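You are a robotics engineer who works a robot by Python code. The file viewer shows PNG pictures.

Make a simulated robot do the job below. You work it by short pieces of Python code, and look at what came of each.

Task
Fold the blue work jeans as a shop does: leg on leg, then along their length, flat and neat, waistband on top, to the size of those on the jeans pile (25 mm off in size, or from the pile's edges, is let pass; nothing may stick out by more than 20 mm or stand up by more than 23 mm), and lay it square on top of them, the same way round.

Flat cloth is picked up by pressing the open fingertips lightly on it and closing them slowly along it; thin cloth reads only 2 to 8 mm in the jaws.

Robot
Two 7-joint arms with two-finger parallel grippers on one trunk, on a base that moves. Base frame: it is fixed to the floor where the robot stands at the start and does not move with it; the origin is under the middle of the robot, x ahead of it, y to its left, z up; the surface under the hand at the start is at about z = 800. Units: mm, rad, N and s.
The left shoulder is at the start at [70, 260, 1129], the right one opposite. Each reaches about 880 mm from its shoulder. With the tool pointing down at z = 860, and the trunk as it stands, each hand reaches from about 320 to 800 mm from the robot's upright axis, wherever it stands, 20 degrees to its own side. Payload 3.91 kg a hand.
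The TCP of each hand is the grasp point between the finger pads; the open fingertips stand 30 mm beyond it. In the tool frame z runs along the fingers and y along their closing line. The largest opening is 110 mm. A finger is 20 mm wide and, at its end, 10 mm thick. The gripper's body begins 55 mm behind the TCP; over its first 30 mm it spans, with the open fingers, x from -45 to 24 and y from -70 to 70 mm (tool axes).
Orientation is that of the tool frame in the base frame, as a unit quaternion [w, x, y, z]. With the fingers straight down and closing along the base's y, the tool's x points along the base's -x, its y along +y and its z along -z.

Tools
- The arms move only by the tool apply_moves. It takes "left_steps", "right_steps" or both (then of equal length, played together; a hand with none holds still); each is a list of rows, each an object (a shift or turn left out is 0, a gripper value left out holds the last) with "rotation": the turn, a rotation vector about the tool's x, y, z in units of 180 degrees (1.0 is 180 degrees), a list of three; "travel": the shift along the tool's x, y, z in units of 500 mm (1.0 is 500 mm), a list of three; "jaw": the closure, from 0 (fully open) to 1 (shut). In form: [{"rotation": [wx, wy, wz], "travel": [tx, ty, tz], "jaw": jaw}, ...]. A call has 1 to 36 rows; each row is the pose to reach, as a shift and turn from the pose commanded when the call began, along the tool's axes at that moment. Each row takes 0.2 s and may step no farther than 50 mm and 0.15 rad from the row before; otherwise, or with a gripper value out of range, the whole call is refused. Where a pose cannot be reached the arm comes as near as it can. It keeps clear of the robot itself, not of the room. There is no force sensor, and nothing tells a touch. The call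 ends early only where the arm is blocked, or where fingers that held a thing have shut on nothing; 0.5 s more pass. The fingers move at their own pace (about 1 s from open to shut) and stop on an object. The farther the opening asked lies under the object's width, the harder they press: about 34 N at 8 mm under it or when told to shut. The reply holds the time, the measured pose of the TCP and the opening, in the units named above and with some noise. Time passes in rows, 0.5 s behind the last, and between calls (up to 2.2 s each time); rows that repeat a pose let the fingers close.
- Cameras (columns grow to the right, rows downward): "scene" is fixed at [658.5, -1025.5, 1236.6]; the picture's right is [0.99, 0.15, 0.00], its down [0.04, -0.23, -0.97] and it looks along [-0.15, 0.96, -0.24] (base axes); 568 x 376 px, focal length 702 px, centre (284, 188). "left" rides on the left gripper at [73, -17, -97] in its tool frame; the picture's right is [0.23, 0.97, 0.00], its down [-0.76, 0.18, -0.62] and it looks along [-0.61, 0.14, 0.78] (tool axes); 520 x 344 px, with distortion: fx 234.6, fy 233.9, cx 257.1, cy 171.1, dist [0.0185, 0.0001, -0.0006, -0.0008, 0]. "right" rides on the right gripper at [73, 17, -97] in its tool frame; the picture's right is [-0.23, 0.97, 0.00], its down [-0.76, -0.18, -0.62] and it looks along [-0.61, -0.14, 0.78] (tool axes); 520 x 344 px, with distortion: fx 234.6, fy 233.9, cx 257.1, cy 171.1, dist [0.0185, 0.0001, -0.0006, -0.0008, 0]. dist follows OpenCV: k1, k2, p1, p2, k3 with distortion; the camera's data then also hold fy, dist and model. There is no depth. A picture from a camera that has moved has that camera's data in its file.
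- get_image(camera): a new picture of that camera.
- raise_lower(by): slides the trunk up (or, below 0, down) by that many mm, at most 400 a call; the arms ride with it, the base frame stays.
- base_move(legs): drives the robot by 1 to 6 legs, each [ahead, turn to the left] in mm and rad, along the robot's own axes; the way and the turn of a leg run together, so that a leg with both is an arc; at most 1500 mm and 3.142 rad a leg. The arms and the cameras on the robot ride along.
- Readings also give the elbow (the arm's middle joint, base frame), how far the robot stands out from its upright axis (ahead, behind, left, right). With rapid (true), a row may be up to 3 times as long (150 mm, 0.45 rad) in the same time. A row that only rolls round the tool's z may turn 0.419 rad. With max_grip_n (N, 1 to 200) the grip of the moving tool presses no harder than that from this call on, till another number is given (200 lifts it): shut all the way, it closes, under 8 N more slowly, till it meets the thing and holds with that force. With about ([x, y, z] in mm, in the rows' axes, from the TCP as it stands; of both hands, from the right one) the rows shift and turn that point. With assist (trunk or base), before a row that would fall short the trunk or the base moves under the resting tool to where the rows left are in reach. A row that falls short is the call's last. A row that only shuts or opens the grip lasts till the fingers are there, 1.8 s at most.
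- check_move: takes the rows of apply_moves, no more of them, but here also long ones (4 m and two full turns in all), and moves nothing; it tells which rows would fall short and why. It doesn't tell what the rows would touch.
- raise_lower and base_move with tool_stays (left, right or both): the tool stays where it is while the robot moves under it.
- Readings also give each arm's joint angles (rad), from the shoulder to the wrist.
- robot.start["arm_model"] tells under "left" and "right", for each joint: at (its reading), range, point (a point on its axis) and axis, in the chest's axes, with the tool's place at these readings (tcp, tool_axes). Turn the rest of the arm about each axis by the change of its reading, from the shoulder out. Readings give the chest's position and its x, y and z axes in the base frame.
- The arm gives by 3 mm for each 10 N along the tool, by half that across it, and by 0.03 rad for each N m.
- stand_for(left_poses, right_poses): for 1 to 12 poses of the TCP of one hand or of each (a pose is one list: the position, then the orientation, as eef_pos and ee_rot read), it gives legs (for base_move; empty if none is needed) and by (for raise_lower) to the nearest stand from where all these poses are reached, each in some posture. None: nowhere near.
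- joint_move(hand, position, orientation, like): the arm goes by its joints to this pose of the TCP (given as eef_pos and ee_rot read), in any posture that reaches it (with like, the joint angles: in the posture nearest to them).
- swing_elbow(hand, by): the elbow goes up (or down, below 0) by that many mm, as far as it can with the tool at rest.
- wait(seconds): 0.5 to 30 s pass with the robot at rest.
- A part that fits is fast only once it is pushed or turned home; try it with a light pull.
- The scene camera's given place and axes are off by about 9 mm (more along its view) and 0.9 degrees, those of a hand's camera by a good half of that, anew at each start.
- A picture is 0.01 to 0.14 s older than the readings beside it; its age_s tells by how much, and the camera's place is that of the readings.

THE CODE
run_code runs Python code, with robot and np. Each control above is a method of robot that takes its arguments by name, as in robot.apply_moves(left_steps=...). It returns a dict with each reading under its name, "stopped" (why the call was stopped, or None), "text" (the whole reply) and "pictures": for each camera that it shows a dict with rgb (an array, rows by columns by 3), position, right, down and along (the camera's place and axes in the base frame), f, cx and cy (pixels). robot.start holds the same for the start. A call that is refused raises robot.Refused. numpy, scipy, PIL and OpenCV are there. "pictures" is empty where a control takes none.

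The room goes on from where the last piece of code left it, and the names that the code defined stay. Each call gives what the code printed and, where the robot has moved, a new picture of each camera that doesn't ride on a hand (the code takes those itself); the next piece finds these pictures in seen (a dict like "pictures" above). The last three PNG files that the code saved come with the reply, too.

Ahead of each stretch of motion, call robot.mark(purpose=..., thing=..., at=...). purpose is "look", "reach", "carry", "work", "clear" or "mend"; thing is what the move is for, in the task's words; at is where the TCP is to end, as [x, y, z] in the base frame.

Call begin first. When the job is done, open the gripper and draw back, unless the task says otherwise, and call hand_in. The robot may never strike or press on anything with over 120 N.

Request:
begin()

```text
The code runs in /workdir/runs/start0.
clock: 0.0
left_eef_pos: [364.7, 130.2, 1112.8]
left_ee_rot: [-0.001, -0.001, 1.0, 0.0]
left_grip_width: 110.0
left_joint angles: [2.327, 0.4, -1.569, 2.203, -1.358, 0.733, -2.827]
left_elbow: [332.0, 379.0, 1376.0]
right_eef_pos: [360.8, -136.9, 1118.2]
right_ee_rot: [0.0, -0.003, 1.0, 0.0]
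right_grip_width: 110.0
right_joint angles: [2.627, 0.37, -1.979, 2.224, -0.944, 0.778, -2.813]
right_elbow: [259.0, -370.0, 1439.0]
trunk travel left (down, up): [-639.0, 301.0]
robot x, y, heading: [1.7, -0.1, 0.0]
stands out: [420.0, 280.0, 440.0, 440.0]
chest position: [0.2, 0.0, 1128.8]
chest axes: [[1.0, 0.0, -0.0001], [0.0, 1.0, 0.0], [0.0001, 0.0, 1.0]]
at 0 s; pictures: scene
```

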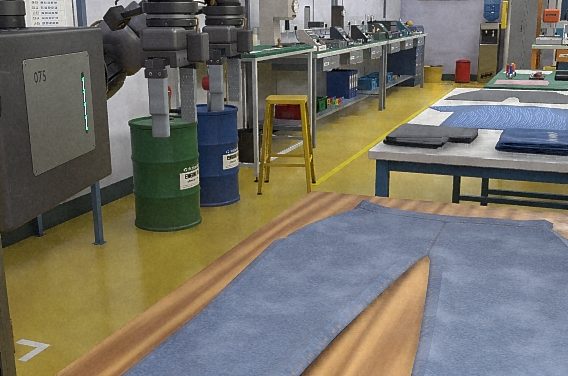

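```python
from PIL import Image
import cv2
print(robot.start.keys())
def save(p,name,scale=2):
    im=Image.fromarray(np.asarray(p['rgb']).astype(np.uint8))
    im=im.resize((im.width*scale,im.height*scale),Image.LANCZOS); im.save(name)
P={}
for c in ['scene','left','right']:
    r=robot.get_image(camera=c)
    P[c]=r['pictures'][c]
    print({k:v for k,v in P[c].items() if k!='rgb'})
    save(P[c],c+'.png')
print(robot.start['arm_model'])
print(robot.start['text'])
```

```text
dict_keys(['stopped', 'text', 'clock', 'left_eef_pos', 'left_ee_rot', 'left_grip_width', 'left_joint angles', 'left_elbow', 'right_eef_pos', 'right_ee_rot', 'right_grip_width', 'right_joint angles', 'right_elbow', 'trunk travel left (down, up)', 'robot x, y, heading', 'stands out', 'chest position', 'chest axes', 'pictures', 'arm_model'])
{'position': array([  658.5, -1025.5,  1236.6]), 'right': array([0.9881, 0.1539, 0.    ]), 'down': array([ 0.0366, -0.235 , -0.9713]), 'along': array([-0.1494,  0.9597, -0.2379]), 'f': 701.6, 'cx': 284.0, 'cy': 188.0, 'age_s': 0.057}
{'position': array([ 293.7,  112.9, 1210.7]), 'right': array([-0.2288,  0.9735,  0.002 ]), 'down': array([0.7621, 0.1778, 0.6225]), 'along': array([ 0.6056,  0.144 , -0.7826]), 'f': 234.6, 'cx': 257.1, 'cy': 171.1, 'fy': 233.9, 'dist': array([ 0.0185,  0.0001, -0.0006, -0.0008,  0.    ]), 'model': 'radial', 'age_s': 0.024}
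{'position': array([ 287.2, -119.6, 1214.9]), 'right': array([2.219e-01, 9.751e-01, 8.000e-04]), 'down': array([ 0.7626, -0.174 ,  0.623 ]), 'along': array([ 0.6077, -0.1377, -0.7822]), 'f': 234.6, 'cx': 257.1, 'cy': 171.1, 'fy': 233.9, 'dist': array([ 0.0185,  0.0001, -0.0006, -0.0008,  0.    ]), 'model': 'radial', 'age_s': 0.042}
{'left': {'at': [2.32687, 0.4002, -1.56992, 2.20208, -1.35874, 0.73321, -2.82743], 'range': [[-1.15192, 2.96706], [-0.40143, 2.56563], [-2.56563, 2.56563], [0.03491, 2.51327], [-1.46608, 1.46608], [-2.00713, 2.00713], [-3.00197, 3.00197]], 'point': [[69.9, 187.8, 0.1], [69.9, 260.2, 0.1], [145.9, 304.4, 71.8], [332.1, 379.0, 247.5], [315.3, 146.0, 231.9], [364.6, 130.1, 174.2], [364.5, 130.1, 119.2]], 'axis': [[0.0, -1.0, 0.0], [-0.6861, 0.0, 0.7275], [-0.67, -0.3897, -0.6319], [0.6864, -0.0008, -0.7272], [-0.7078, 0.229, -0.6683], [0.3079, 0.9514, 0.0], [0.0012, -0.0004, 1.0]], 'slides': [False, False, False, False, False, False, False], 'tcp': [364.4, 130.2, -15.8], 'tool_axes': [[-1.0, -0.0011, 0.0012], [-0.0011, 1.0, 0.0004], [-0.0012, 0.0004, -1.0]]}, 'right': {'at': [2.62724, 0.37001, -1.97851, 2.2239, -0.9437, 0.77842, -2.81417], 'range': [[-1.15192, 2.96706], [-0.40143, 2.56563], [-2.56563, 2.56563], [0.03491, 2.51327], [-1.46608, 1.46608], [-2.00713, 2.00713], [-3.00197, 3.00197]], 'point': [[69.9, -187.8, 0.1], [69.9, -260.1, 0.1], [121.9, -301.2, 92.2], [259.1, -370.5, 310.2], [309.1, -154.5, 234.8], [360.5, -136.8, 179.6], [360.5, -136.8, 124.6]], 'axis': [[0.0, -1.0, 0.0], [0.8707, 0.0, -0.4918], [0.4585, -0.3617, 0.8118], [-0.7288, 0.3696, 0.5764], [0.6732, 0.2329, 0.7019], [-0.3263, 0.9453, -0.0007], [-0.0002, -0.0008, -1.0]], 'slides': [False, False, False, False, False, False, False], 'tcp': [360.5, -136.9, -10.4], 'tool_axes':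 [[-1.0, -0.005, 0.0002], [-0.005, 1.0, -0.0008], [-0.0002, -0.0008, -1.0]]}}
clock: 0.0
left_eef_pos: [364.7, 130.2, 1112.8]
left_ee_rot: [-0.001, -0.001, 1.0, 0.0]
left_grip_width: 110.0
left_joint angles: [2.327, 0.4, -1.569, 2.203, -1.358, 0.733, -2.827]
left_elbow: [332.0, 379.0, 1376.0]
right_eef_pos: [360.8, -136.9, 1118.2]
right_ee_rot: [0.0, -0.003, 1.0, 0.0]
right_grip_width: 110.0
right_joint angles: [2.627, 0.37, -1.979, 2.224, -0.944, 0.778, -2.813]
right_elbow: [259.0, -370.0, 1439.0]
trunk travel left (down, up): [-639.0, 301.0]
robot x, y, heading: [1.7, -0.1, 0.0]
stands out: [420.0, 280.0, 440.0, 440.0]
chest position: [0.2, 0.0, 1128.8]
chest axes: [[1.0, 0.0, -0.0001], [0.0, 1.0, 0.0], [0.0001, 0.0, 1.0]]
at 0 s; pictures: scene.png, left.png, right.png
```

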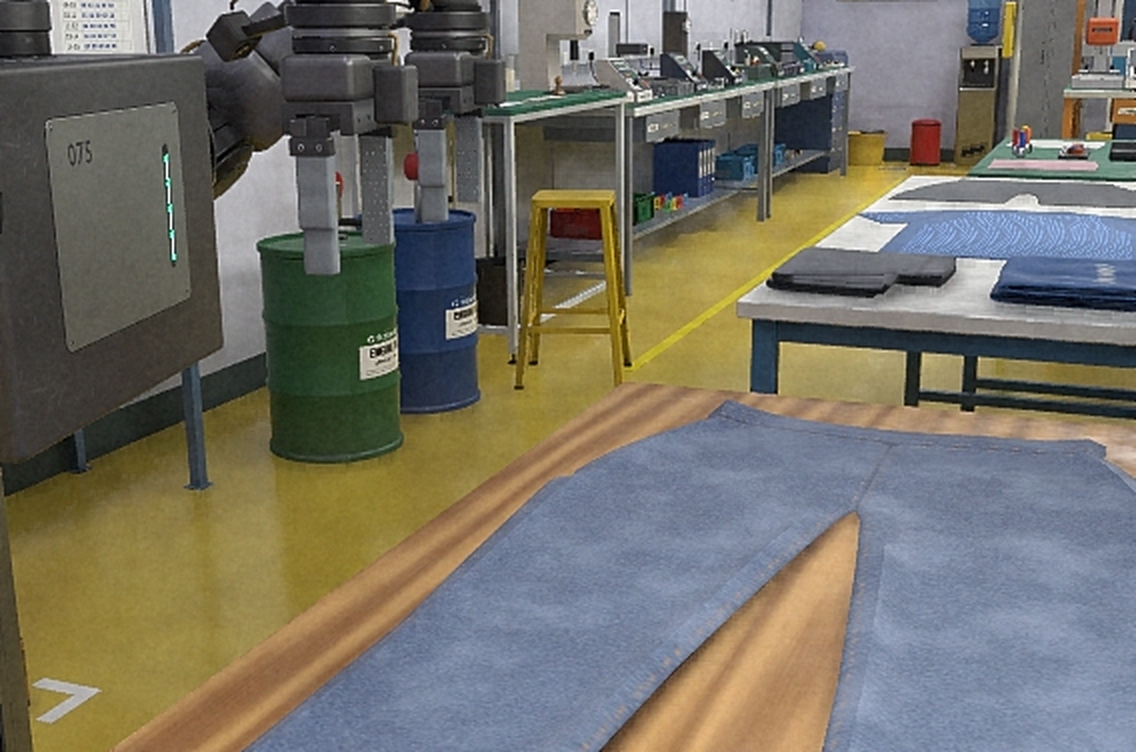

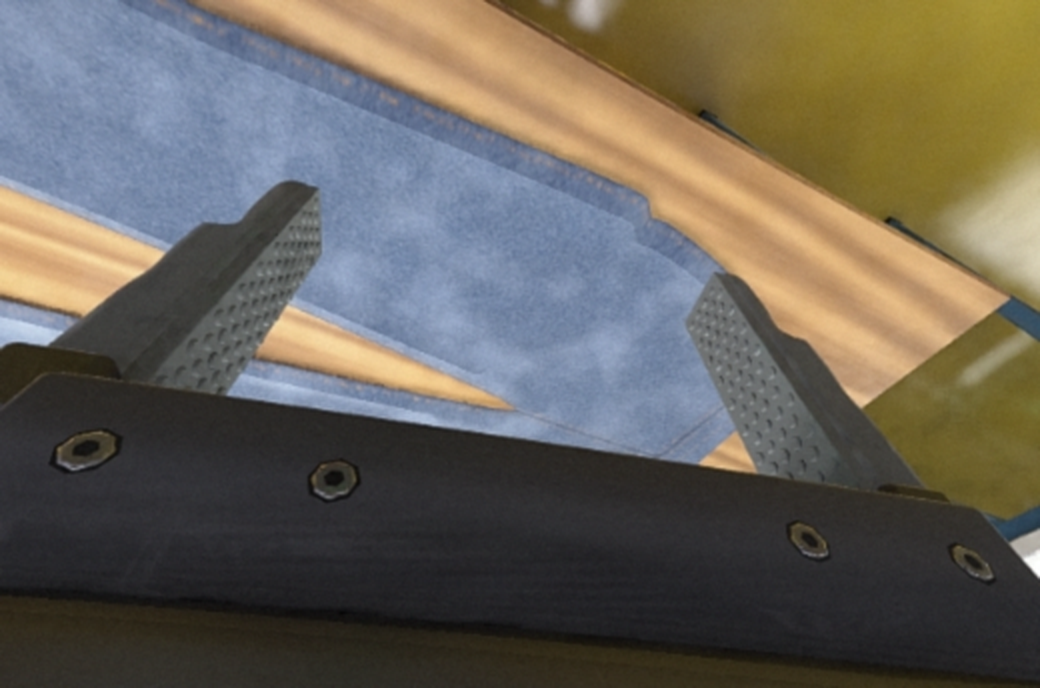

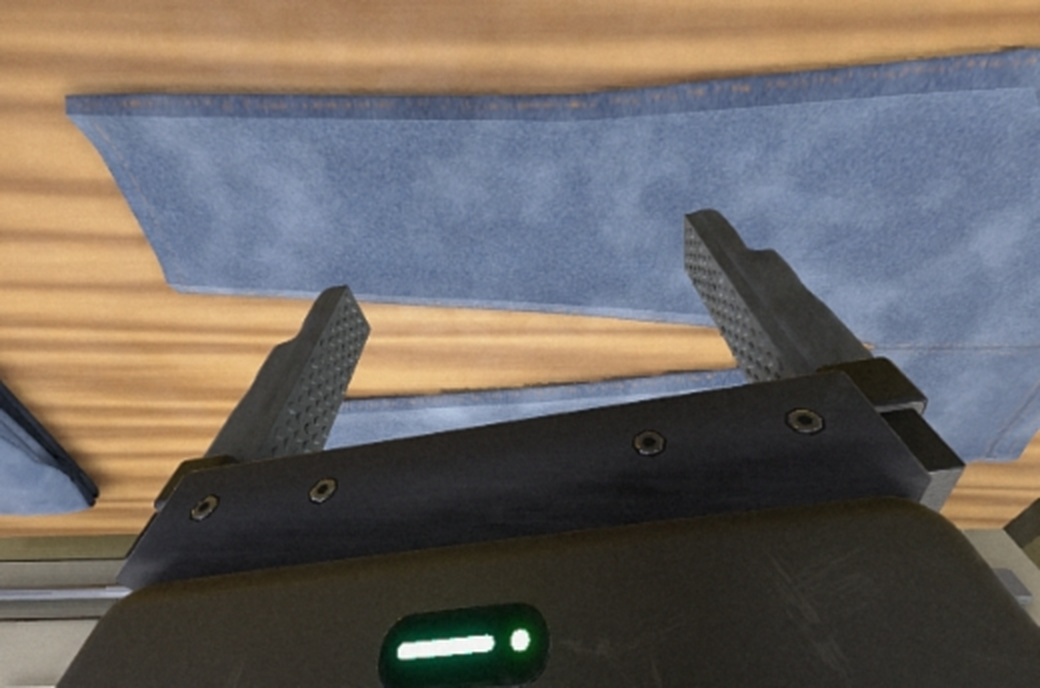

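```python
def proj(p,X):
    X=np.asarray(X,float); d=X-p['position']
    z=d@p['along']; x=d@p['right']/z; y=d@p['down']/z
    if 'dist' in p:
        k1,k2,p1,p2,k3=p['dist']; r2=x*x+y*y; k=1+k1*r2+k2*r2**2+k3*r2**3
        x,y=x*k+2*p1*x*y+p2*(r2+2*x*x), y*k+p1*(r2+2*y*y)+2*p2*x*y
    u=p['cx']+p['f']*x; v=p['cy']+p.get('fy',p['f'])*y
    return np.stack([u,v],-1),z
def ray(p,u,v):
    x=(u-p['cx'])/p['f']; y=(v-p['cy'])/p.get('fy',p['f'])
    if 'dist' in p:
        q=cv2.undistortPoints(np.array([[[x,y]]],float),np.eye(3),np.array(p['dist'],float))[0,0]; x,y=q
    d=p['along']+x*p['right']+y*p['down']; return d/np.linalg.norm(d)
def hit(p,u,v,z=800):
    d=ray(p,u,v); return p['position']+d*(z-p['position'][2])/d[2]
def ortho(p,z=800,xr=(150,1250),yr=(-1200,700),s=0.7,grid=100):
    # image: up = +x, left = +y
    H=int((xr[1]-xr[0])*s); W=int((yr[1]-yr[0])*s)
    xs=xr[1]-(np.arange(H)+.5)/s; ys=yr[1]-(np.arange(W)+.5)/s
    X=np.stack(list(np.meshgrid(xs,ys,indexing='ij'))+[np.full((H,W),z)],-1)
    uv,zz=proj(p,X); uv[zz<20]=-100
    im=cv2.remap(np.asarray(p['rgb']).astype(np.uint8),uv[...,0].astype(np.float32),uv[...,1].astype(np.float32),cv2.INTER_CUBIC)
    im=np.ascontiguousarray(im)
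    if grid:
        ov=im.copy()
        for x in range(int(np.ceil(xr[0]/grid))*grid,int(xr[1]),grid):
            r=int((xr[1]-x)*s); cv2.line(ov,(0,r),(W,r),(255,255,255),1); cv2.putText(im,str(x),(2,r-2),0,0.4,(255,255,0),1);cv2.putText(ov,str(x),(2,r-2),0,0.4,(255,255,0),1)
        for y in range(int(np.ceil(yr[0]/grid))*grid,int(yr[1]),grid):
            c=int((yr[1]-y)*s); cv2.line(ov,(c,0),(c,H),(255,255,255),1); cv2.putText(im,str(y),(c+2,12),0,0.4,(255,255,0),1);cv2.putText(ov,str(y),(c+2,12),0,0.4,(255,255,0),1)
        im=cv2.addWeighted(im,0.7,ov,0.3,0)
    return im
for c in P: Image.fromarray(ortho(P[c])).save('o_'+c+'.png')
```

```text
at 0 s; pictures: o_scene.png, o_left.png, o_right.png
```

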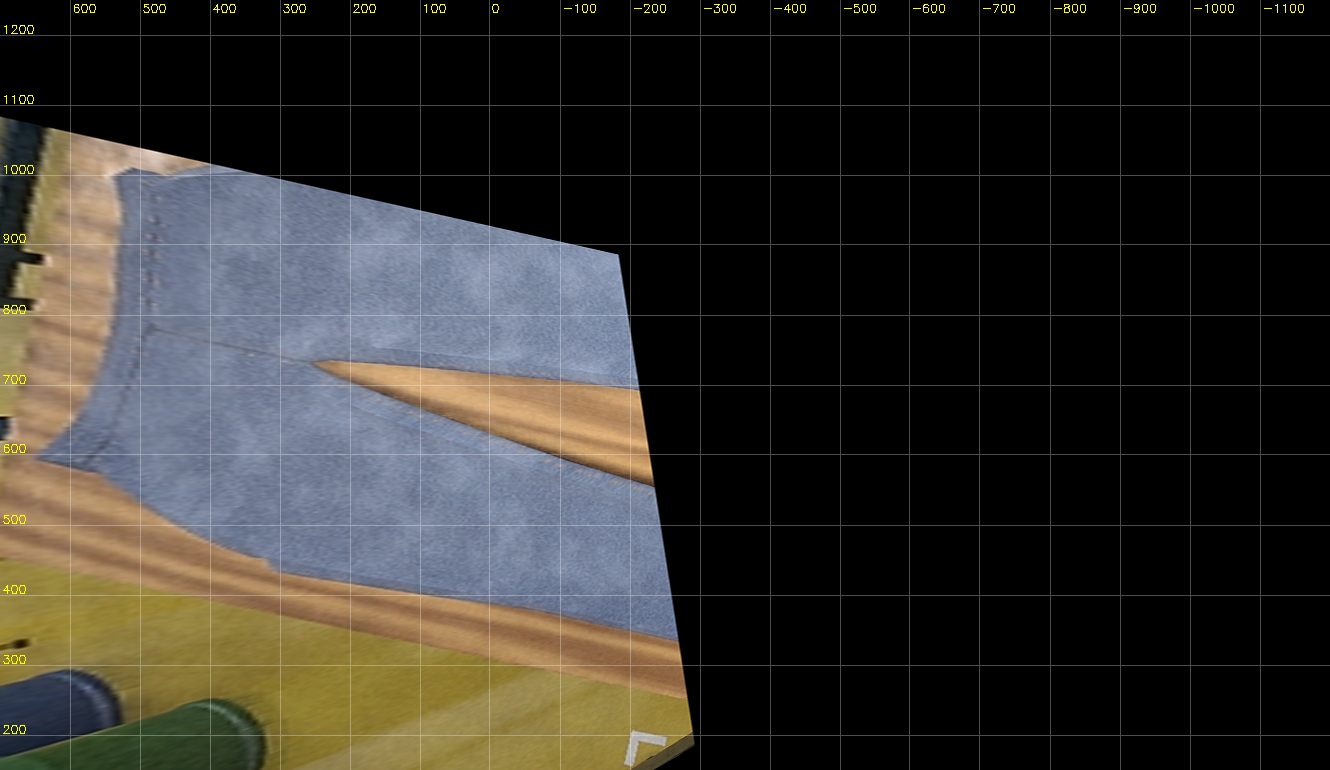

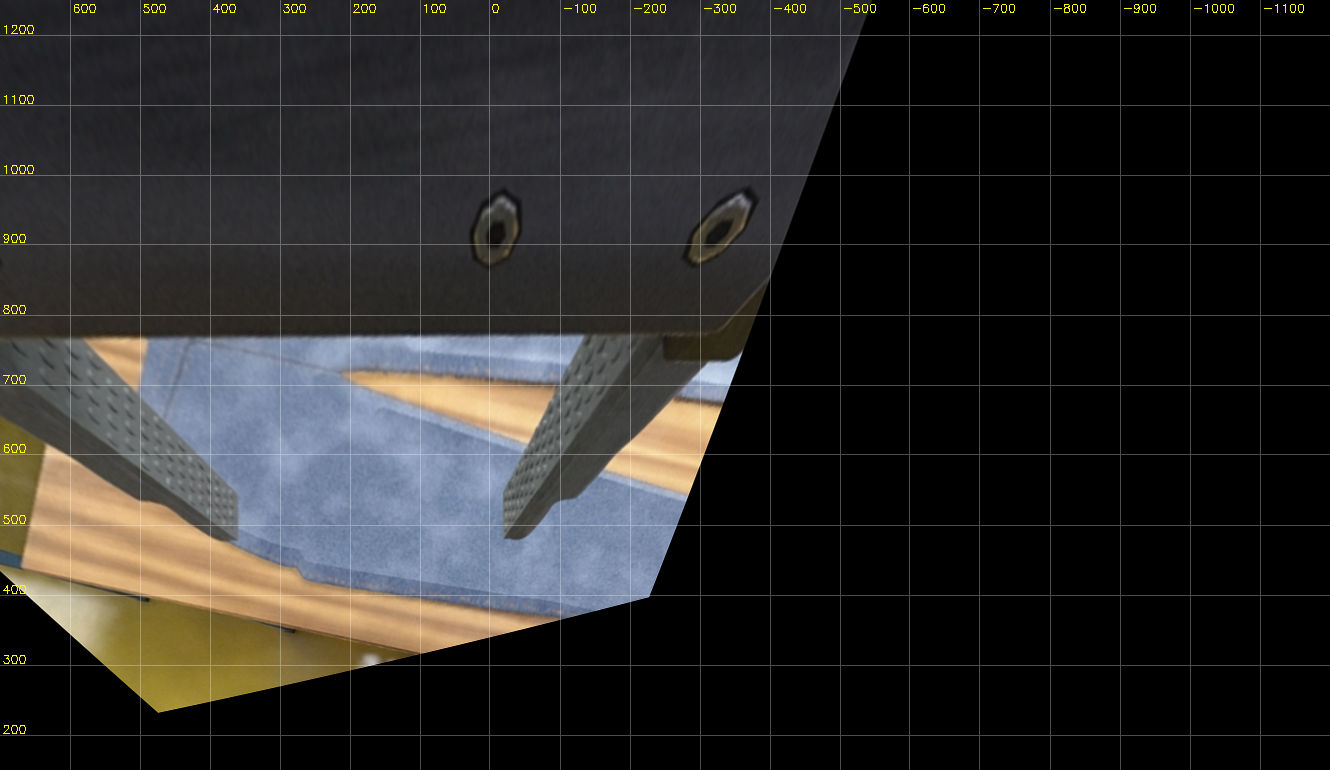

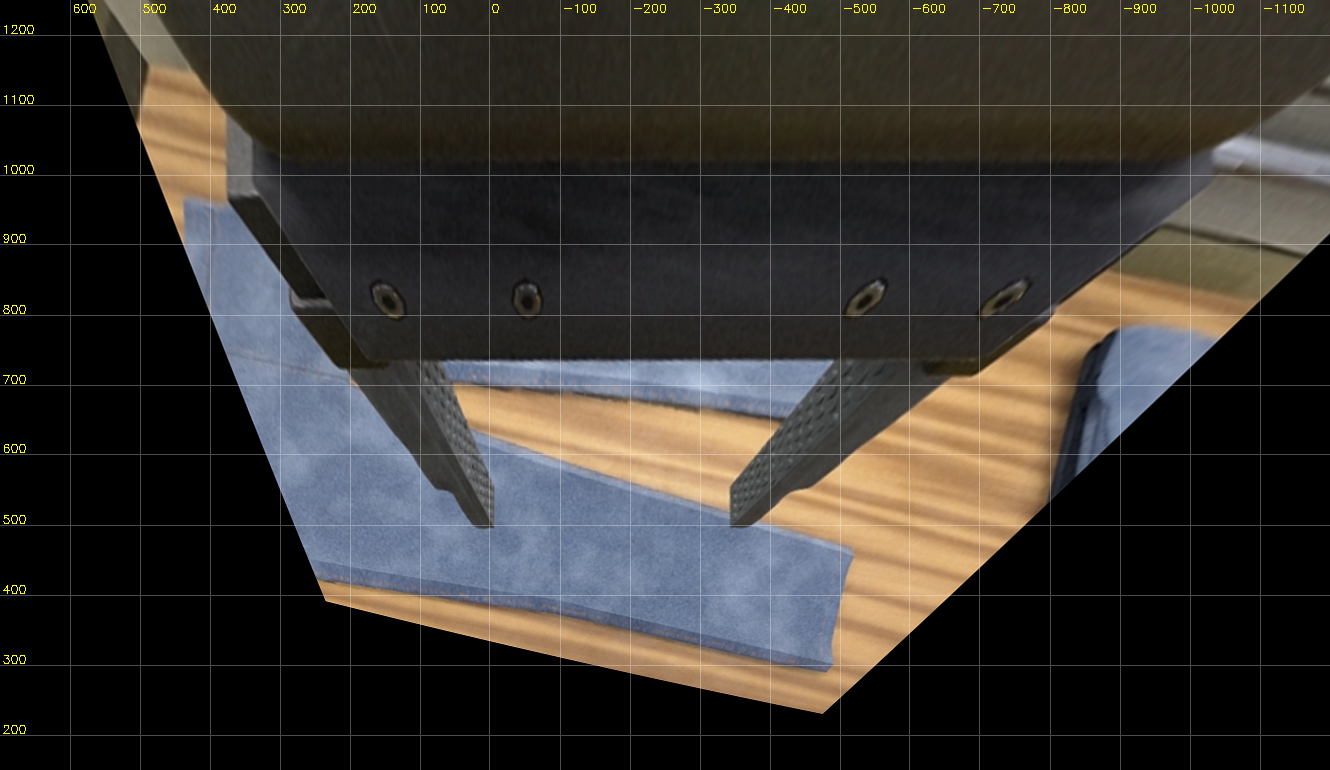

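```python
from scipy.spatial.transform import Rotation as Rot, Slerp
def q2R(q): return Rot.from_quat([q[1],q[2],q[3],q[0]])
def R2q(R):
    q=R.as_quat(); return [float(q[3]),float(q[0]),float(q[1]),float(q[2])]
R0=q2R([0,0,1,0])
def ori(yaw=0,pitch=0,roll=0):
    # yaw about base z (deg); pitch>0: fingers lean ahead (along yaw dir); roll>0: fingers lean to the left of yaw dir
    return Rot.from_euler('z',yaw,degrees=True)*Rot.from_euler('x',roll,degrees=True)*Rot.from_euler('y',-pitch,degrees=True)*R0
last=robot.start
CMD={}
def sync(r,hands=('left','right')):
    for h in hands: CMD[h]=(np.array(r[h+'_eef_pos'],float),q2R(r[h+'_ee_rot']))
sync(last)
JAW={'left':0.,'right':0.}
def rows_from(h,poses):
    p0,Ra=CMD[h]; out=[]
    for p,R,j in poses:
        d={'travel':(Ra.inv().apply(np.array(p)-p0)/500).tolist(),'rotation':((Ra.inv()*R).as_rotvec()/np.pi).tolist()}
        if j is not None: d['jaw']=float(j)
        out.append(d)
    return out
def ease(s): return s*s*(3-2*s)*0.6+0.4*s
def seg(a,b,n,j0=None,j1=None,e=True):
    sl=Slerp([0,1],Rot.concatenate([a[1],b[1]])); out=[]
    for i in range(1,n+1):
        s=ease(i/n) if e else i/n
        j=None if j1 is None else (j1 if j0 is None else j0+(j1-j0)*i/n)
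        out.append((np.array(a[0])*(1-s)+np.array(b[0])*s,sl(min(s,1)),j))
    return out
def need(a,b,v=46,w=0.14):
    return int(max(1,np.ceil(1.31*np.linalg.norm(np.array(a[0])-np.array(b[0]))/v),np.ceil(1.31*(a[1].inv()*b[1]).magnitude()/w)))
def show(r):
    print('t',r['clock'],'stopped',r['stopped'],'base',r['robot x, y, heading'],'chest z',r['chest position'][2])
    for h in ('left','right'): print(' ',h,r[h+'_eef_pos'],r[h+'_ee_rot'],'w',r[h+'_grip_width'],'q',r[h+'_joint angles'],'el',r[h+'_elbow'])
def play(L=None,Rr=None,**kw):
    global last
    a={}
    if L: a['left_steps']=rows_from('left',L)
    if Rr: a['right_steps']=rows_from('right',Rr)
    r=robot.apply_moves(**a,**kw); last=r
    for h,S in (('left',L),('right',Rr)):
        if S:
            CMD[h]=(np.array(S[-1][0],float),S[-1][1])
            for s in S:
                if s[2] is not None: JAW[h]=s[2]
    show(r)
    if r['stopped']: print(r['text']); sync(r)
    return r
def check(L=None,Rr=None):
    a={}
    if L: a['left_steps']=rows_from('left',L)
    if Rr: a['right_steps']=rows_from('right',Rr)
    r=robot.check_move(**a); print(r['text'][:900]); return r
def snap(cs=('left','right')):
    return {c:robot.get_image(camera=c)['pictures'][c] for c in cs}
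gl=(np.array([470,130,1400.]),ori(-12,-5)); gr=(np.array([480,-620,1230.]),ori(-55,-10))
n=max(need(CMD['left'],gl),need(CMD['right'],gr)); print(n)
r=check(seg(CMD['left'],gl,n),seg(CMD['right'],gr,n))
print(r.keys())
```

```text
15
left hand would fall short: row 6, 7, 8, 9, 10, 11, 12, 13, 14, 15 (row 6: joint 1, 7 at its end (1 is at the shoulder); short by 9.0 mm and 0.0 rad; the last pose is in reach with the trunk moved by 50.0 mm; with assist the robot looks for a place from which the rows are in reach)
right hand would fall short: row 5, 6, 7, 8, 9, 10, 11, 12, 13, 14, 15 (row 5: joint 3, 7 at its end (1 is at the shoulder); short by 21.0 mm and 0.035 rad; another posture of the arm reaches the last pose; with assist the robot looks for a place from which the rows are in reach)
dict_keys(['stopped', 'text', 'left hand would fall short', 'right hand would fall short', 'pictures'])
at 0 s; pictures: scene
```

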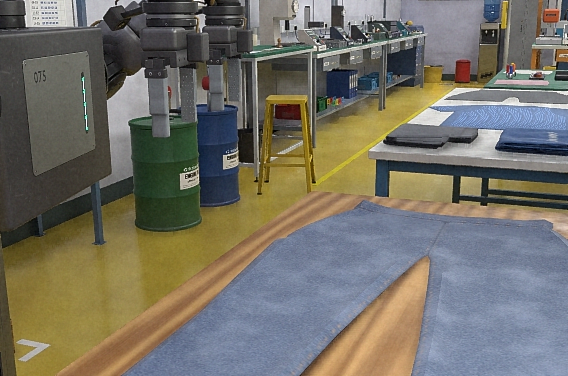

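```python
from scipy.optimize import least_squares
AM=robot.start['arm_model']
def rodr(a,t):
    K=np.array([[0,-a[2],a[1]],[a[2],0,-a[0]],[-a[1],a[0],0]]); return np.eye(3)+np.sin(t)*K+(1-np.cos(t))*K@K
MD={h:dict(at=np.array(AM[h]['at']),pt=np.array(AM[h]['point']),ax=np.array(AM[h]['axis'])/np.linalg.norm(AM[h]['axis'],axis=1)[:,None],tcp=np.array(AM[h]['tcp']),Rt=np.array(AM[h]['tool_axes']).T,rg=np.array(AM[h]['range'])) for h in AM}
def fk(h,q,full=False):
    m=MD[h]; R=np.eye(3); t=np.zeros(3); pts=[];axs=[]
    for i in range(7):
        pts.append(R@m['pt'][i]+t); axs.append(R@m['ax'][i])
        Ri=rodr(m['ax'][i],q[i]-m['at'][i]); ti=m['pt'][i]-Ri@m['pt'][i]
        t=R@ti+t; R=R@Ri
    p=R@m['tcp']+t; Rt=R@m['Rt']
    return (p,Rt,np.array(pts),np.array(axs)) if full else (p,Rt)
def ik(h,p,R,q0,it=80,marg=0.03):
    # p,R in chest frame
    m=MD[h]; q=np.array(q0,float); lo=m['rg'][:,0]+marg; hi=m['rg'][:,1]-marg; Rm=R.as_matrix()
    for k in range(it):
        pp,Rt,pts,axs=fk(h,q,True)
        e=np.r_[(p-pp)/300,Rot.from_matrix(Rm@Rt.T).as_rotvec()]
        if np.linalg.norm(e)<5e-4: break
        J=np.vstack([np.cross(axs,pp-pts).T/300,axs.T])
        w=np.ones(7)
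        for _ in range(3):
            Jw=J*w; dq=w*(Jw.T@np.linalg.solve(Jw@Jw.T+2e-3*np.eye(6),e))
            bad=((q<=lo+1e-9)&(dq<0))|((q>=hi-1e-9)&(dq>0))
            if not bad.any(): break
            w[bad]=0
        s=np.abs(dq).max()
        if s>0.3: dq*=0.3/s
        q=np.clip(q+dq,lo,hi)
    return q,np.linalg.norm(e[:3])*300,np.linalg.norm(e[3:])
def tochest(p,R,base=None,cz=None):
    if base is None: base=last['robot x, y, heading']
    if cz is None: cz=last['chest position'][2]
    Rb=Rot.from_euler('z',base[2]); return Rb.inv().apply(np.array(p)-[base[0],base[1],cz]),Rb.inv()*R
rng=np.random.default_rng(0)
def iks(h,p,R,base=None,cz=None,n=12):
    pc,Rc=tochest(p,R,base,cz); out=[]
    for i in range(n):
        q0=np.array(last[h+'_joint angles']) if i==0 else rng.uniform(MD[h]['rg'][:,0],MD[h]['rg'][:,1])
        q,e,a=ik(h,pc,Rc,q0)
        if e<2 and a<0.01: out.append(q)
    return out
np.set_printoptions(precision=2,suppress=True,linewidth=170)
for h in MD:
    print(h,fk(h,np.zeros(7),True))
for h,p in (('left',[500,400,830]),('right',[400,-450,830]),('left',[800,400,830]),('right',[750,-500,830])):
    for yaw in (0,45,90,135,180,-135,-90,-45):
        s=iks(h,p,ori(yaw),n=6)
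        print(h,p,yaw,len(s),s[0] if s else None)
```

```text
left (array([  70.13,  260.39, -877.79]), array([[-1.,  0.,  0.],
       [ 0.,  1.,  0.],
       [-0.,  0., -1.]]), array([[  69.9 ,  187.8 ,    0.1 ],
       [  69.9 ,  260.2 ,    0.1 ],
       [  69.92,  260.2 , -113.35],
       [ 101.  ,  260.26, -378.19],
       [  69.99,  260.3 , -610.25],
       [  70.02,  260.27, -687.79],
       [  70.05,  260.31, -742.79]]), array([[ 0., -1.,  0.],
       [ 1.,  0.,  0.],
       [-0., -0.,  1.],
       [ 0., -1., -0.],
       [ 1.,  0.,  0.],
       [-0., -1., -0.],
       [-0., -0.,  1.]]))
right (array([  70.11, -260.17, -877.9 ]), array([[-1., -0.,  0.],
       [-0.,  1.,  0.],
       [-0.,  0., -1.]]), array([[  69.9 , -187.8 ,    0.1 ],
       [  69.9 , -260.1 ,    0.1 ],
       [  69.94, -260.17, -113.37],
       [ 100.98, -260.22, -378.3 ],
       [  70.  , -260.15, -610.42],
       [  70.05, -260.14, -687.9 ],
       [  70.04, -260.18, -742.9 ]]), array([[ 0., -1.,  0.],
       [-1.,  0., -0.],
       [ 0., -0., -1.],
       [-0., -1., -0.],
       [-1.,  0., -0.],
       [-0., -1., -0.],
       [ 0.,  0., -1.]]))
left [500, 400, 830] 0 1 [-1.    2.54  0.31  1.84 -0.6   0.24  2.62]
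left [500, 400, 830] 45 5 [ 2.03  0.77 -2.51  1.82 -0.91  0.17 -2.97]
left [500, 400, 830] 90 2 [ 1.74  0.91 -1.97  1.77 -1.29  0.05 -2.29]
left [500, 400, 830] 135 2 [ 1.74  0.91 -1.97  1.77 -1.29  0.05 -1.51]
left [500, 400, 830] 180 0 None
left [500, 400, 830] -135 3 [ 1.95 -0.14  2.34  1.83  0.79  0.2   0.73]
left [500, 400, 830] -90 3 [ 1.85  0.88 -2.17  1.79 -1.16  0.1   0.88]
left [500, 400, 830] -45 2 [-1.01  2.51  0.35  1.84 -0.65  0.23  1.82]
right [400, -450, 830] 0 4 [ 1.66 -0.16  1.81  2.08  1.33 -0.04  2.81]
right [400, -450, 830] 45 4 [-0.82  2.52 -0.11  2.12 -0.33  0.07  1.78]
right [400, -450, 830] 90 2 [-1.12  2.    0.81  2.09 -1.18 -0.01  0.87]
right [400, -450, 830] 135 2 [-0.82  2.54 -0.13  2.12 -0.3   0.07  0.21]
right [400, -450, 830] 180 4 [ 1.6  -0.17  1.74  2.08  1.41 -0.05 -0.33]
right [400, -450, 830] -135 4 [ 2.12  1.1  -2.5   2.1  -1.08  0.   -1.47]
right [400, -450, 830] -90 3 [ 2.13  1.09 -2.52  2.1  -1.07  0.   -2.26]
right [400, -450, 830] -45 2 [-0.82  2.54 -0.13  2.12 -0.3   0.07 -2.93]
left [800, 400, 830] 0 0 None
left [800, 400, 830] 45 0 None
left [800, 400, 830] 90 0 None
left [800, 400, 830] 135 0 None
left [800, 400, 830] 180 0 None
left [800, 400, 830] -135 0 None
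left [800, 400, 830] -90 0 None
left [800, 400, 830] -45 0 None
right [750, -500, 830] 0 0 None
right [750, -500, 830] 45 0 None
right [750, -500, 830] 90 0 None
right [750, -500, 830] 135 0 None
right [750, -500, 830] 180 0 None
right [750, -500, 830] -135 0 None
right [750, -500, 830] -90 0 None
right [750, -500, 830] -45 0 None
at 0 s; pictures: none, as the robot has not moved
```

```python
def track(h,poses,q0=None,base=None,cz=None,verbose=False):
    q=np.array(last[h+'_joint angles'] if q0 is None else q0); worst=0; qs=[]
    for s in poses:
        pc,Rc=tochest(s[0],s[1],base,cz); q,e,a=ik(h,pc,Rc,q); worst=max(worst,e+a*300); qs.append(q)
        if verbose: print(q,round(e,1),round(a,3))
    return q,worst
for gl in [(np.array([520,200,1200.]),ori(15,5)),(np.array([560,150,1230.]),ori(5,10)),(np.array([540,130,1280.]),ori(5,15))]:
    n=need(CMD['left'],gl); print(gl[0],n,track('left',seg(CMD['left'],gl,n))); r=check(seg(CMD['left'],gl,n),None)
for gr in [(np.array([520,-620,1150.]),ori(-85,0)),(np.array([540,-650,1100.]),ori(-90,0)),(np.array([500,-650,1180.]),ori(-80,5))]:
    n=need(CMD['right'],gr); print(gr[0],n,track('right',seg(CMD['right'],gr,n))); r=check(None,seg(CMD['right'],gr,n))
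```

```text
[ 520.  200. 1200.] 6 (array([ 2.47,  0.41, -1.86,  1.82, -1.44,  0.64, -2.97]), np.float64(98.03582766100789))
left hand would fall short: row 5, 6 (row 5: joint 3, 7 at its end (1 is at the shoulder); short by 28.0 mm and 0.035 rad; another posture of the arm reaches the last pose; with assist the robot looks for a place from which the rows are in reach)
[ 560.  150. 1230.] 7 (array([ 2.45,  0.32, -1.76,  1.79, -1.44,  0.51, -2.97]), np.float64(153.06507900896543))
left hand would fall short: row 5, 6, 7 (row 5: joint 3, 7 at its end (1 is at the shoulder); short by 41.0 mm and 0.035 rad; another posture of the arm reaches the last pose; with assist the robot looks for a place from which the rows are in reach)
[ 540.  130. 1280.] 7 (array([ 2.55,  0.28, -1.76,  1.76, -1.44,  0.54, -2.97]), np.float64(146.61395252541422))
left hand would fall short: row 5, 6, 7 (row 5: joint 3, 7 at its end (1 is at the shoulder); short by 23.0 mm and 0.017 rad; another posture of the arm reaches the last pose; with assist the robot looks for a place from which the rows are in reach)
[ 520. -620. 1150.] 15 (array([ 2.55,  0.86, -2.54,  1.26, -1.44,  0.51, -2.97]), np.float64(116.30115107877694))
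right hand would fall short: row 8, 9, 10, 11, 12, 13, 14, 15 (row 8: joint 3, 7 at its end (1 is at the shoulder); short by 35.0 mm and 0.087 rad; another posture of the arm reaches the last pose; with assist the robot looks for a place from which the rows are in reach)
[ 540. -650. 1100.] 16 (array([ 2.43,  0.87, -2.54,  1.14, -1.44,  0.49, -2.97]), np.float64(97.84986846537092))
right hand would fall short: row 9, 10, 11, 12, 13, 14, 15, 16 (row 9: joint 3, 7 at its end (1 is at the shoulder); short by 46.0 mm and 0.122 rad; another posture of the arm reaches the last pose; with assist the robot looks for a place from which the rows are in reach)
[ 500. -650. 1180.] 16 (array([ 2.63,  0.9 , -2.54,  1.35, -1.44,  0.38, -2.97]), np.float64(160.845922881037))
right hand would fall short: row 7, 8, 9, 10, 11, 12, 13, 14, 15, 16 (row 7: joint 3, 7 at its end (1 is at the shoulder); short by 21.0 mm and 0.052 rad; another posture of the arm reaches the last pose; with assist the robot looks for a place from which the rows are in reach)
at 0 s; pictures: scene
```

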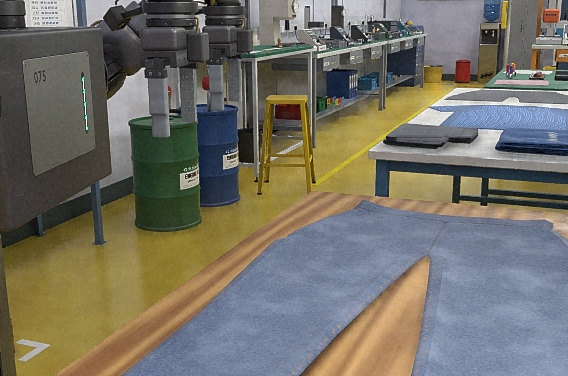

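```python
CAM={'left':dict(p=np.array([73,-17,-97.])),'right':dict(p=np.array([73,17,-97.]))}
for h in CAM:
    Rr_=q2R(robot.start[h+'_ee_rot']).inv()
    CAM[h]['p']=Rr_.apply(P[h]['position']-robot.start[h+'_eef_pos'])
    for k in ('right','down','along'): CAM[h][k]=Rr_.apply(P[h][k])
def camat(h,p,R):
    c={k:P[h][k] for k in ('f','fy','cx','cy','dist')}
    c['position']=np.array(p)+R.apply(CAM[h]['p'])
    for k in ('right','down','along'): c[k]=R.apply(CAM[h][k])
    return c
MASK={}
m=np.ones((344,520),np.uint8)
cv2.fillPoly(m,[np.array([(0,340),(60,340),(200,220),(235,218),(280,178),(325,182),(325,255),(240,380),(750,470),(682,320),(718,268),(810,340),(930,485),(1040,540),(1040,688),(0,688)])//2],0); MASK['left']=m
m=np.ones((344,520),np.uint8)
cv2.fillPoly(m,[np.array([(50,688),(150,500),(200,452),(275,340),(340,280),(375,325),(330,440),(740,378),(680,275),(682,208),(715,205),(780,250),(890,355),(970,465),(1040,660),(1040,688)])//2],0); MASK['right']=m
def vis(h,p,R,pts):
    uv,z=proj(camat(h,p,R),pts); u=np.round(uv[:,0]).astype(int); v=np.round(uv[:,1]).astype(int)
    ok=(z>0)&(u>=0)&(u<520)&(v>=0)&(v<344); ok[ok]=MASK[h][v[ok],u[ok]]>0
    return ok.mean()
TH=np.radians(-12.4); N_=np.array([np.cos(TH),np.sin(TH),0]); T_=np.array([-np.sin(TH),np.cos(TH),0])
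def W(n,t,z=0): return n*N_+t*T_+[0,0,z]
pile=np.array([W(n,t,850) for n in np.linspace(560,950,6) for t in np.linspace(-1050,-660,6)])
jean=np.array([W(n,t,800) for n in np.linspace(370,960,6) for t in np.linspace(-430,680,10)])
res=[]
for i in range(500):
    g=(np.array([rng.uniform(380,650),rng.uniform(-750,-400),rng.uniform(1020,1200)]),ori(rng.uniform(-110,-40),rng.uniform(-10,35),rng.uniform(-20,20)))
    v=vis('right',*g,pile)
    if v<0.88: continue
    q,w=track('right',seg(CMD['right'],g,10))
    if w<3: res.append((v,np.linalg.norm(g[0]-pile.mean(0)),g,q))
res.sort(key=lambda a:-a[0]+a[1]/3000)
for v,d,g,q in res[:8]: print(round(v,2),int(d),g[0],(g[1]*R0.inv()).as_euler('ZXY',degrees=True),q)
resR=res
res=[]
for i in range(800):
    g=(np.array([rng.uniform(350,650),rng.uniform(50,450),rng.uniform(1100,1350)]),ori(rng.uniform(-5,40),rng.uniform(0,40),rng.uniform(-30,20)))
    v=vis('left',*g,jean)
    if v<0.6: continue
    q,w=track('left',seg(CMD['left'],g,6))
    if w<3: res.append((v,0,g,q))
res.sort(key=lambda a:-a[0])
for v,d,g,q in res[:8]: print(round(v,2),int(d),g[0],(g[1]*R0.inv()).as_euler('ZXY',degrees=True),q)
```

```text
0.97 619 [ 541.63 -438.06 1115.82] [-77.28  -1.84 -23.54] [ 2.49  0.47 -2.54  1.58 -1.44  0.45 -2.66]
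0.89 625 [ 436.16 -437.69 1102.59] [-56.28  -4.27 -30.78] [ 2.73  0.66 -2.49  2.23 -1.44  0.23 -2.6 ]
0.89 663 [ 452.82 -401.65 1124.12] [-48.   -16.34 -21.11] [ 2.68  0.47 -2.52  2.   -1.42  0.5  -2.92]
code6:18: RuntimeWarning: invalid value encountered in cast
  uv,z=proj(camat(h,p,R),pts); u=np.round(uv[:,0]).astype(int); v=np.round(uv[:,1]).astype(int)
0.67 0 [ 397.3    78.82 1347.47] [ -5.   -25.6   -1.05] [ 2.83  0.37 -2.05  1.58 -0.72  1.28 -2.97]
0.67 0 [ 359.77  117.54 1300.27] [  1.62 -18.89  -3.13] [ 2.76  0.5  -1.76  1.84 -1.13  1.08 -2.97]
0.65 0 [ 364.8    64.36 1323.77] [ 15.23 -15.52  -7.49] [ 2.72  0.29 -1.59  1.67 -1.44  0.96 -2.85]
0.65 0 [ 444.6    71.35 1341.42] [  6.11 -28.51  -7.02] [ 2.69  0.37 -1.84  1.54 -1.04  0.99 -2.97]
0.63 0 [ 401.79   64.06 1349.01] [ 25.71 -28.75  -1.25] [ 2.6   0.38 -1.47  1.6  -1.4   0.84 -2.68]
0.62 0 [ 417.97  106.37 1181.11] [  0.98  -6.39 -15.6 ] [ 2.44  0.39 -1.56  2.06 -1.39  0.58 -2.91]
0.6 0 [ 400.63  163.2  1223.71] [  6.84 -29.14 -14.82] [ 2.41  0.77 -1.41  2.18 -1.25  0.59 -2.76]
0.6 0 [ 383.8   110.37 1133.47] [ 12.16 -15.72 -23.69] [ 2.41  0.42 -1.47  2.44 -1.32  0.33 -2.3 ]
at 0 s; pictures: none, as the robot has not moved
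```

```python
gl=(np.array([450,110,1230.]),ori(5,27,-10)); gr=(np.array([545,-480,1100.]),ori(-80,26))
n=max(need(CMD['left'],gl),need(CMD['right'],gr))
SL,SR=seg(CMD['left'],gl,n),seg(CMD['right'],gr,n)
print(track('left',SL),track('right',SR),vis('left',*gl,jean),vis('right',*gr,pile))
r=robot.check_move(left_steps=rows_from('left',SL),right_steps=rows_from('right',SR)); print(r['text'])
if 'row' not in str(r.get('left hand would fall short')) and 'row' not in str(r.get('right hand would fall short')):
    robot.mark(purpose='look',thing='jeans pile and blue work jeans',at=gr[0].tolist())
    play(SL,SR)
    P1=snap()
    for c in P1: save(P1[c],c+'.png')
```

```text
(array([ 2.52,  0.39, -1.58,  1.98, -1.43,  0.45, -2.9 ]), np.float64(0.1257257305700381)) (array([ 2.46,  0.56, -2.54,  1.58, -1.44,  0.33, -2.65]), np.float64(9.38334694226337)) 0.4666666666666667 0.9722222222222222
every row is in reach
t 3.3 stopped None base [1.7, -0.1, 0.0] chest z 1128.5
  left [450.6, 109.9, 1230.5] [0.236, -0.063, 0.967, -0.072] w 110.0 q [2.635, 0.379, -1.759, 1.99, -1.251, 0.492, -2.887] el [251.0, 372.0, 1443.0]
  right [544.9, -480.5, 1099.7] [0.171, 0.627, 0.746, -0.146] w 110.0 q [2.471, 0.527, -2.58, 1.555, -1.422, 0.361, -2.667] el [299.0, -436.0, 1375.0]
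at 3 s; pictures: scene, left.png, right.png
```

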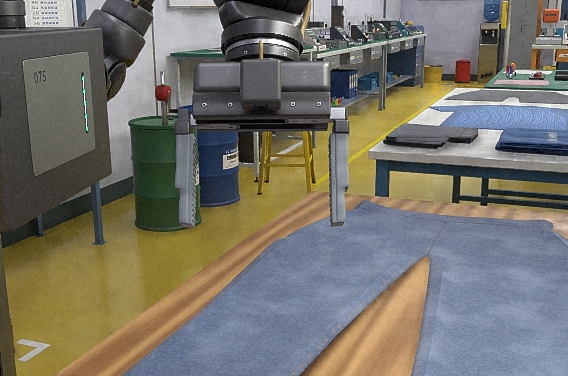

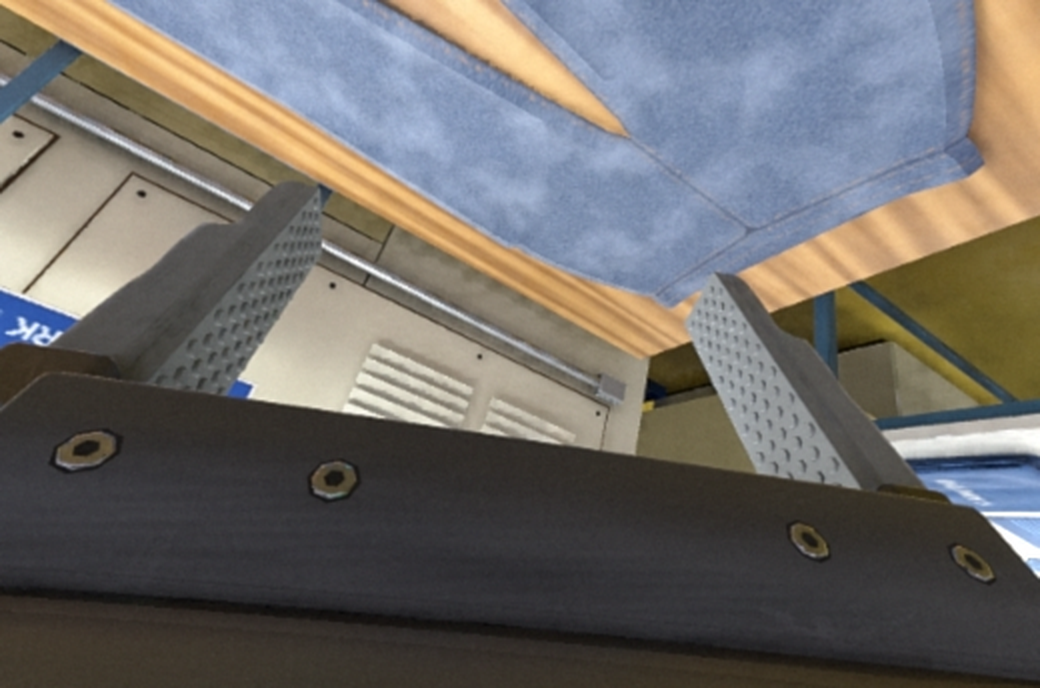

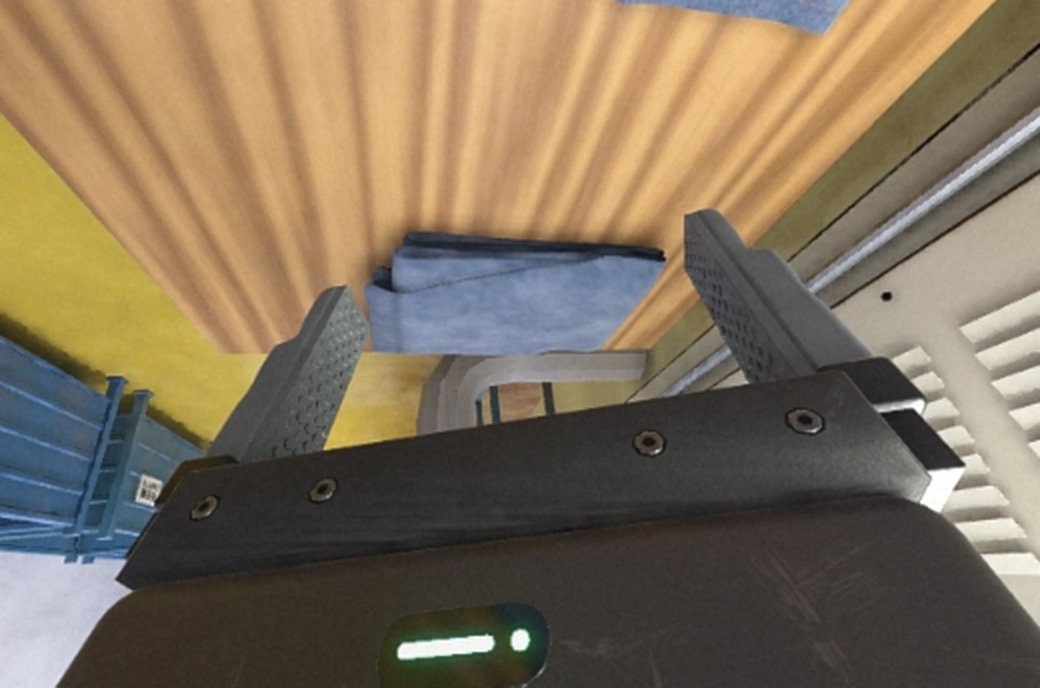

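```python
def orthoT(p,z=800,nr=(230,1100),tr=(-1250,800),s=0.7,grid=100,mask=None):
    H=int((nr[1]-nr[0])*s); Wd=int((tr[1]-tr[0])*s)
    ns=nr[1]-(np.arange(H)+.5)/s; ts=tr[1]-(np.arange(Wd)+.5)/s
    X=ns[:,None,None]*N_+ts[None,:,None]*T_+np.array([0,0,z])
    uv,zz=proj(p,X); uv[zz<20]=-100
    uv=np.clip(uv,-1000,2000).astype(np.float32)
    im=cv2.remap(np.asarray(p['rgb']).astype(np.uint8),uv[...,0],uv[...,1],cv2.INTER_CUBIC)
    if mask is not None:
        return im,cv2.remap(mask,uv[...,0],uv[...,1],cv2.INTER_NEAREST)
    return addgrid(im,nr,tr,s,grid)
def addgrid(im,nr,tr,s,grid):
    im=np.ascontiguousarray(im); H,Wd=im.shape[:2]
    if grid:
        ov=im.copy()
        for x in range(int(np.ceil(nr[0]/grid))*grid,int(nr[1]),grid):
            r=int((nr[1]-x)*s); cv2.line(ov,(0,r),(Wd,r),(255,255,255),1)
            for I in (im,ov): cv2.putText(I,str(x),(2,r-2),0,0.4,(255,255,0),1)
        for y in range(int(np.ceil(tr[0]/grid))*grid,int(tr[1]),grid):
            c=int((tr[1]-y)*s); cv2.line(ov,(c,0),(c,H),(255,255,255),1)
            for I in (im,ov): cv2.putText(I,str(y),(c+2,12),0,0.4,(255,255,0),1)
        im=cv2.addWeighted(im,0.7,ov,0.3,0)
    return im
def toT(X): X=np.asarray(X); return np.array([X@N_,X@T_,X[2]])
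def crop(p,box,sc,name):
    im=Image.fromarray(np.asarray(p['rgb']).astype(np.uint8)).crop(box); im.resize((im.width*sc,im.height*sc),Image.BICUBIC).save(name)
crop(P1['right'],(170,100,350,200),7,'a.png')
Image.fromarray(orthoT(P1['right'],tr=(-1300,-300),s=1)).save('b.png')
Image.fromarray(orthoT(P1['left'],tr=(-500,800),s=1)).save('c.png')
```

```text
at 3 s; pictures: a.png, b.png, c.png
```

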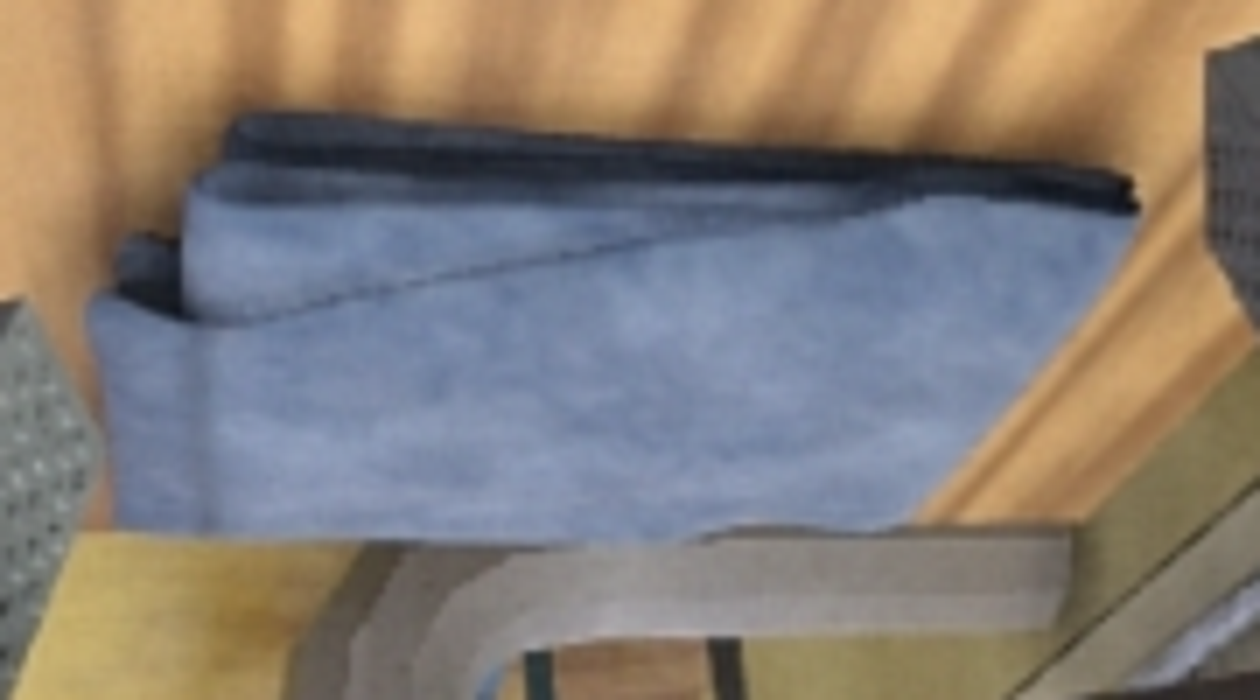

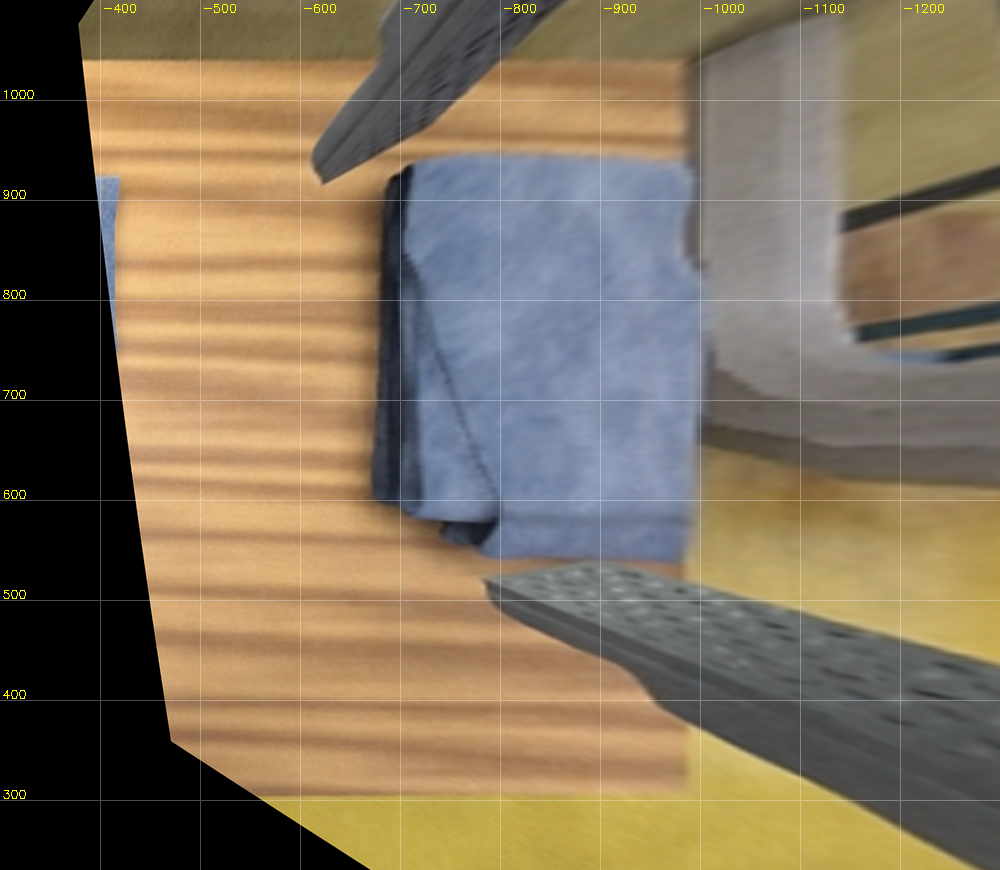

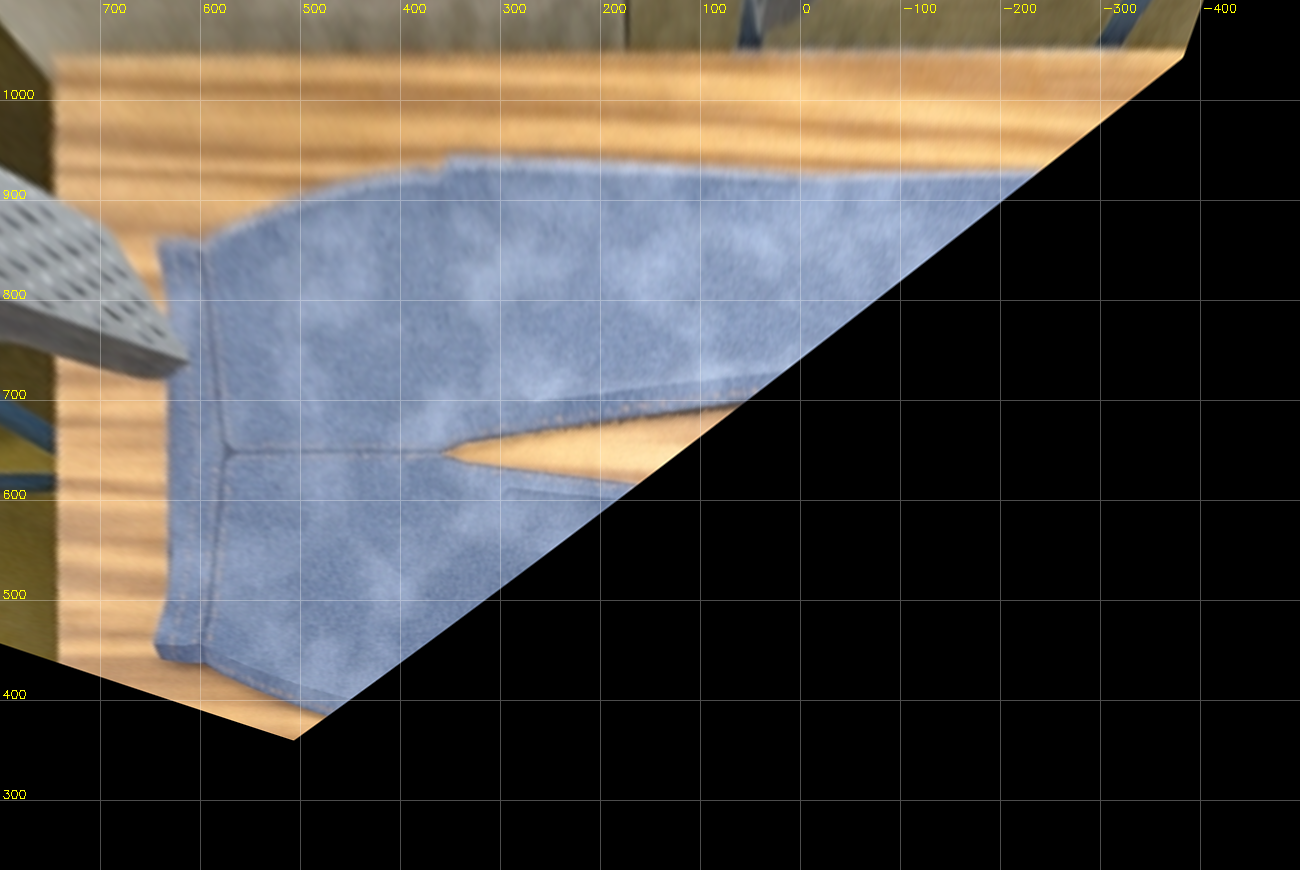

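```python
Image.fromarray(orthoT(P['left'],tr=(-500,800),s=1)).save('a.png')
Image.fromarray(orthoT(P['right'],tr=(-1100,700),s=0.8)).save('b.png')
Image.fromarray(orthoT(P['scene'],tr=(-500,800),s=1)).save('c.png')
for c in P1: print(toT(P1[c]['position']))
for c in P: print(toT(P[c]['position']))
```

```text
[ 316.31  164.25 1286.9 ]
[ 609.89 -245.26 1154.6 ]
[ 863.35 -860.17 1236.6 ]
[ 262.61  173.33 1210.7 ]
[ 306.18  -55.14 1214.9 ]
at 3 s; pictures: a.png, b.png, c.png
```

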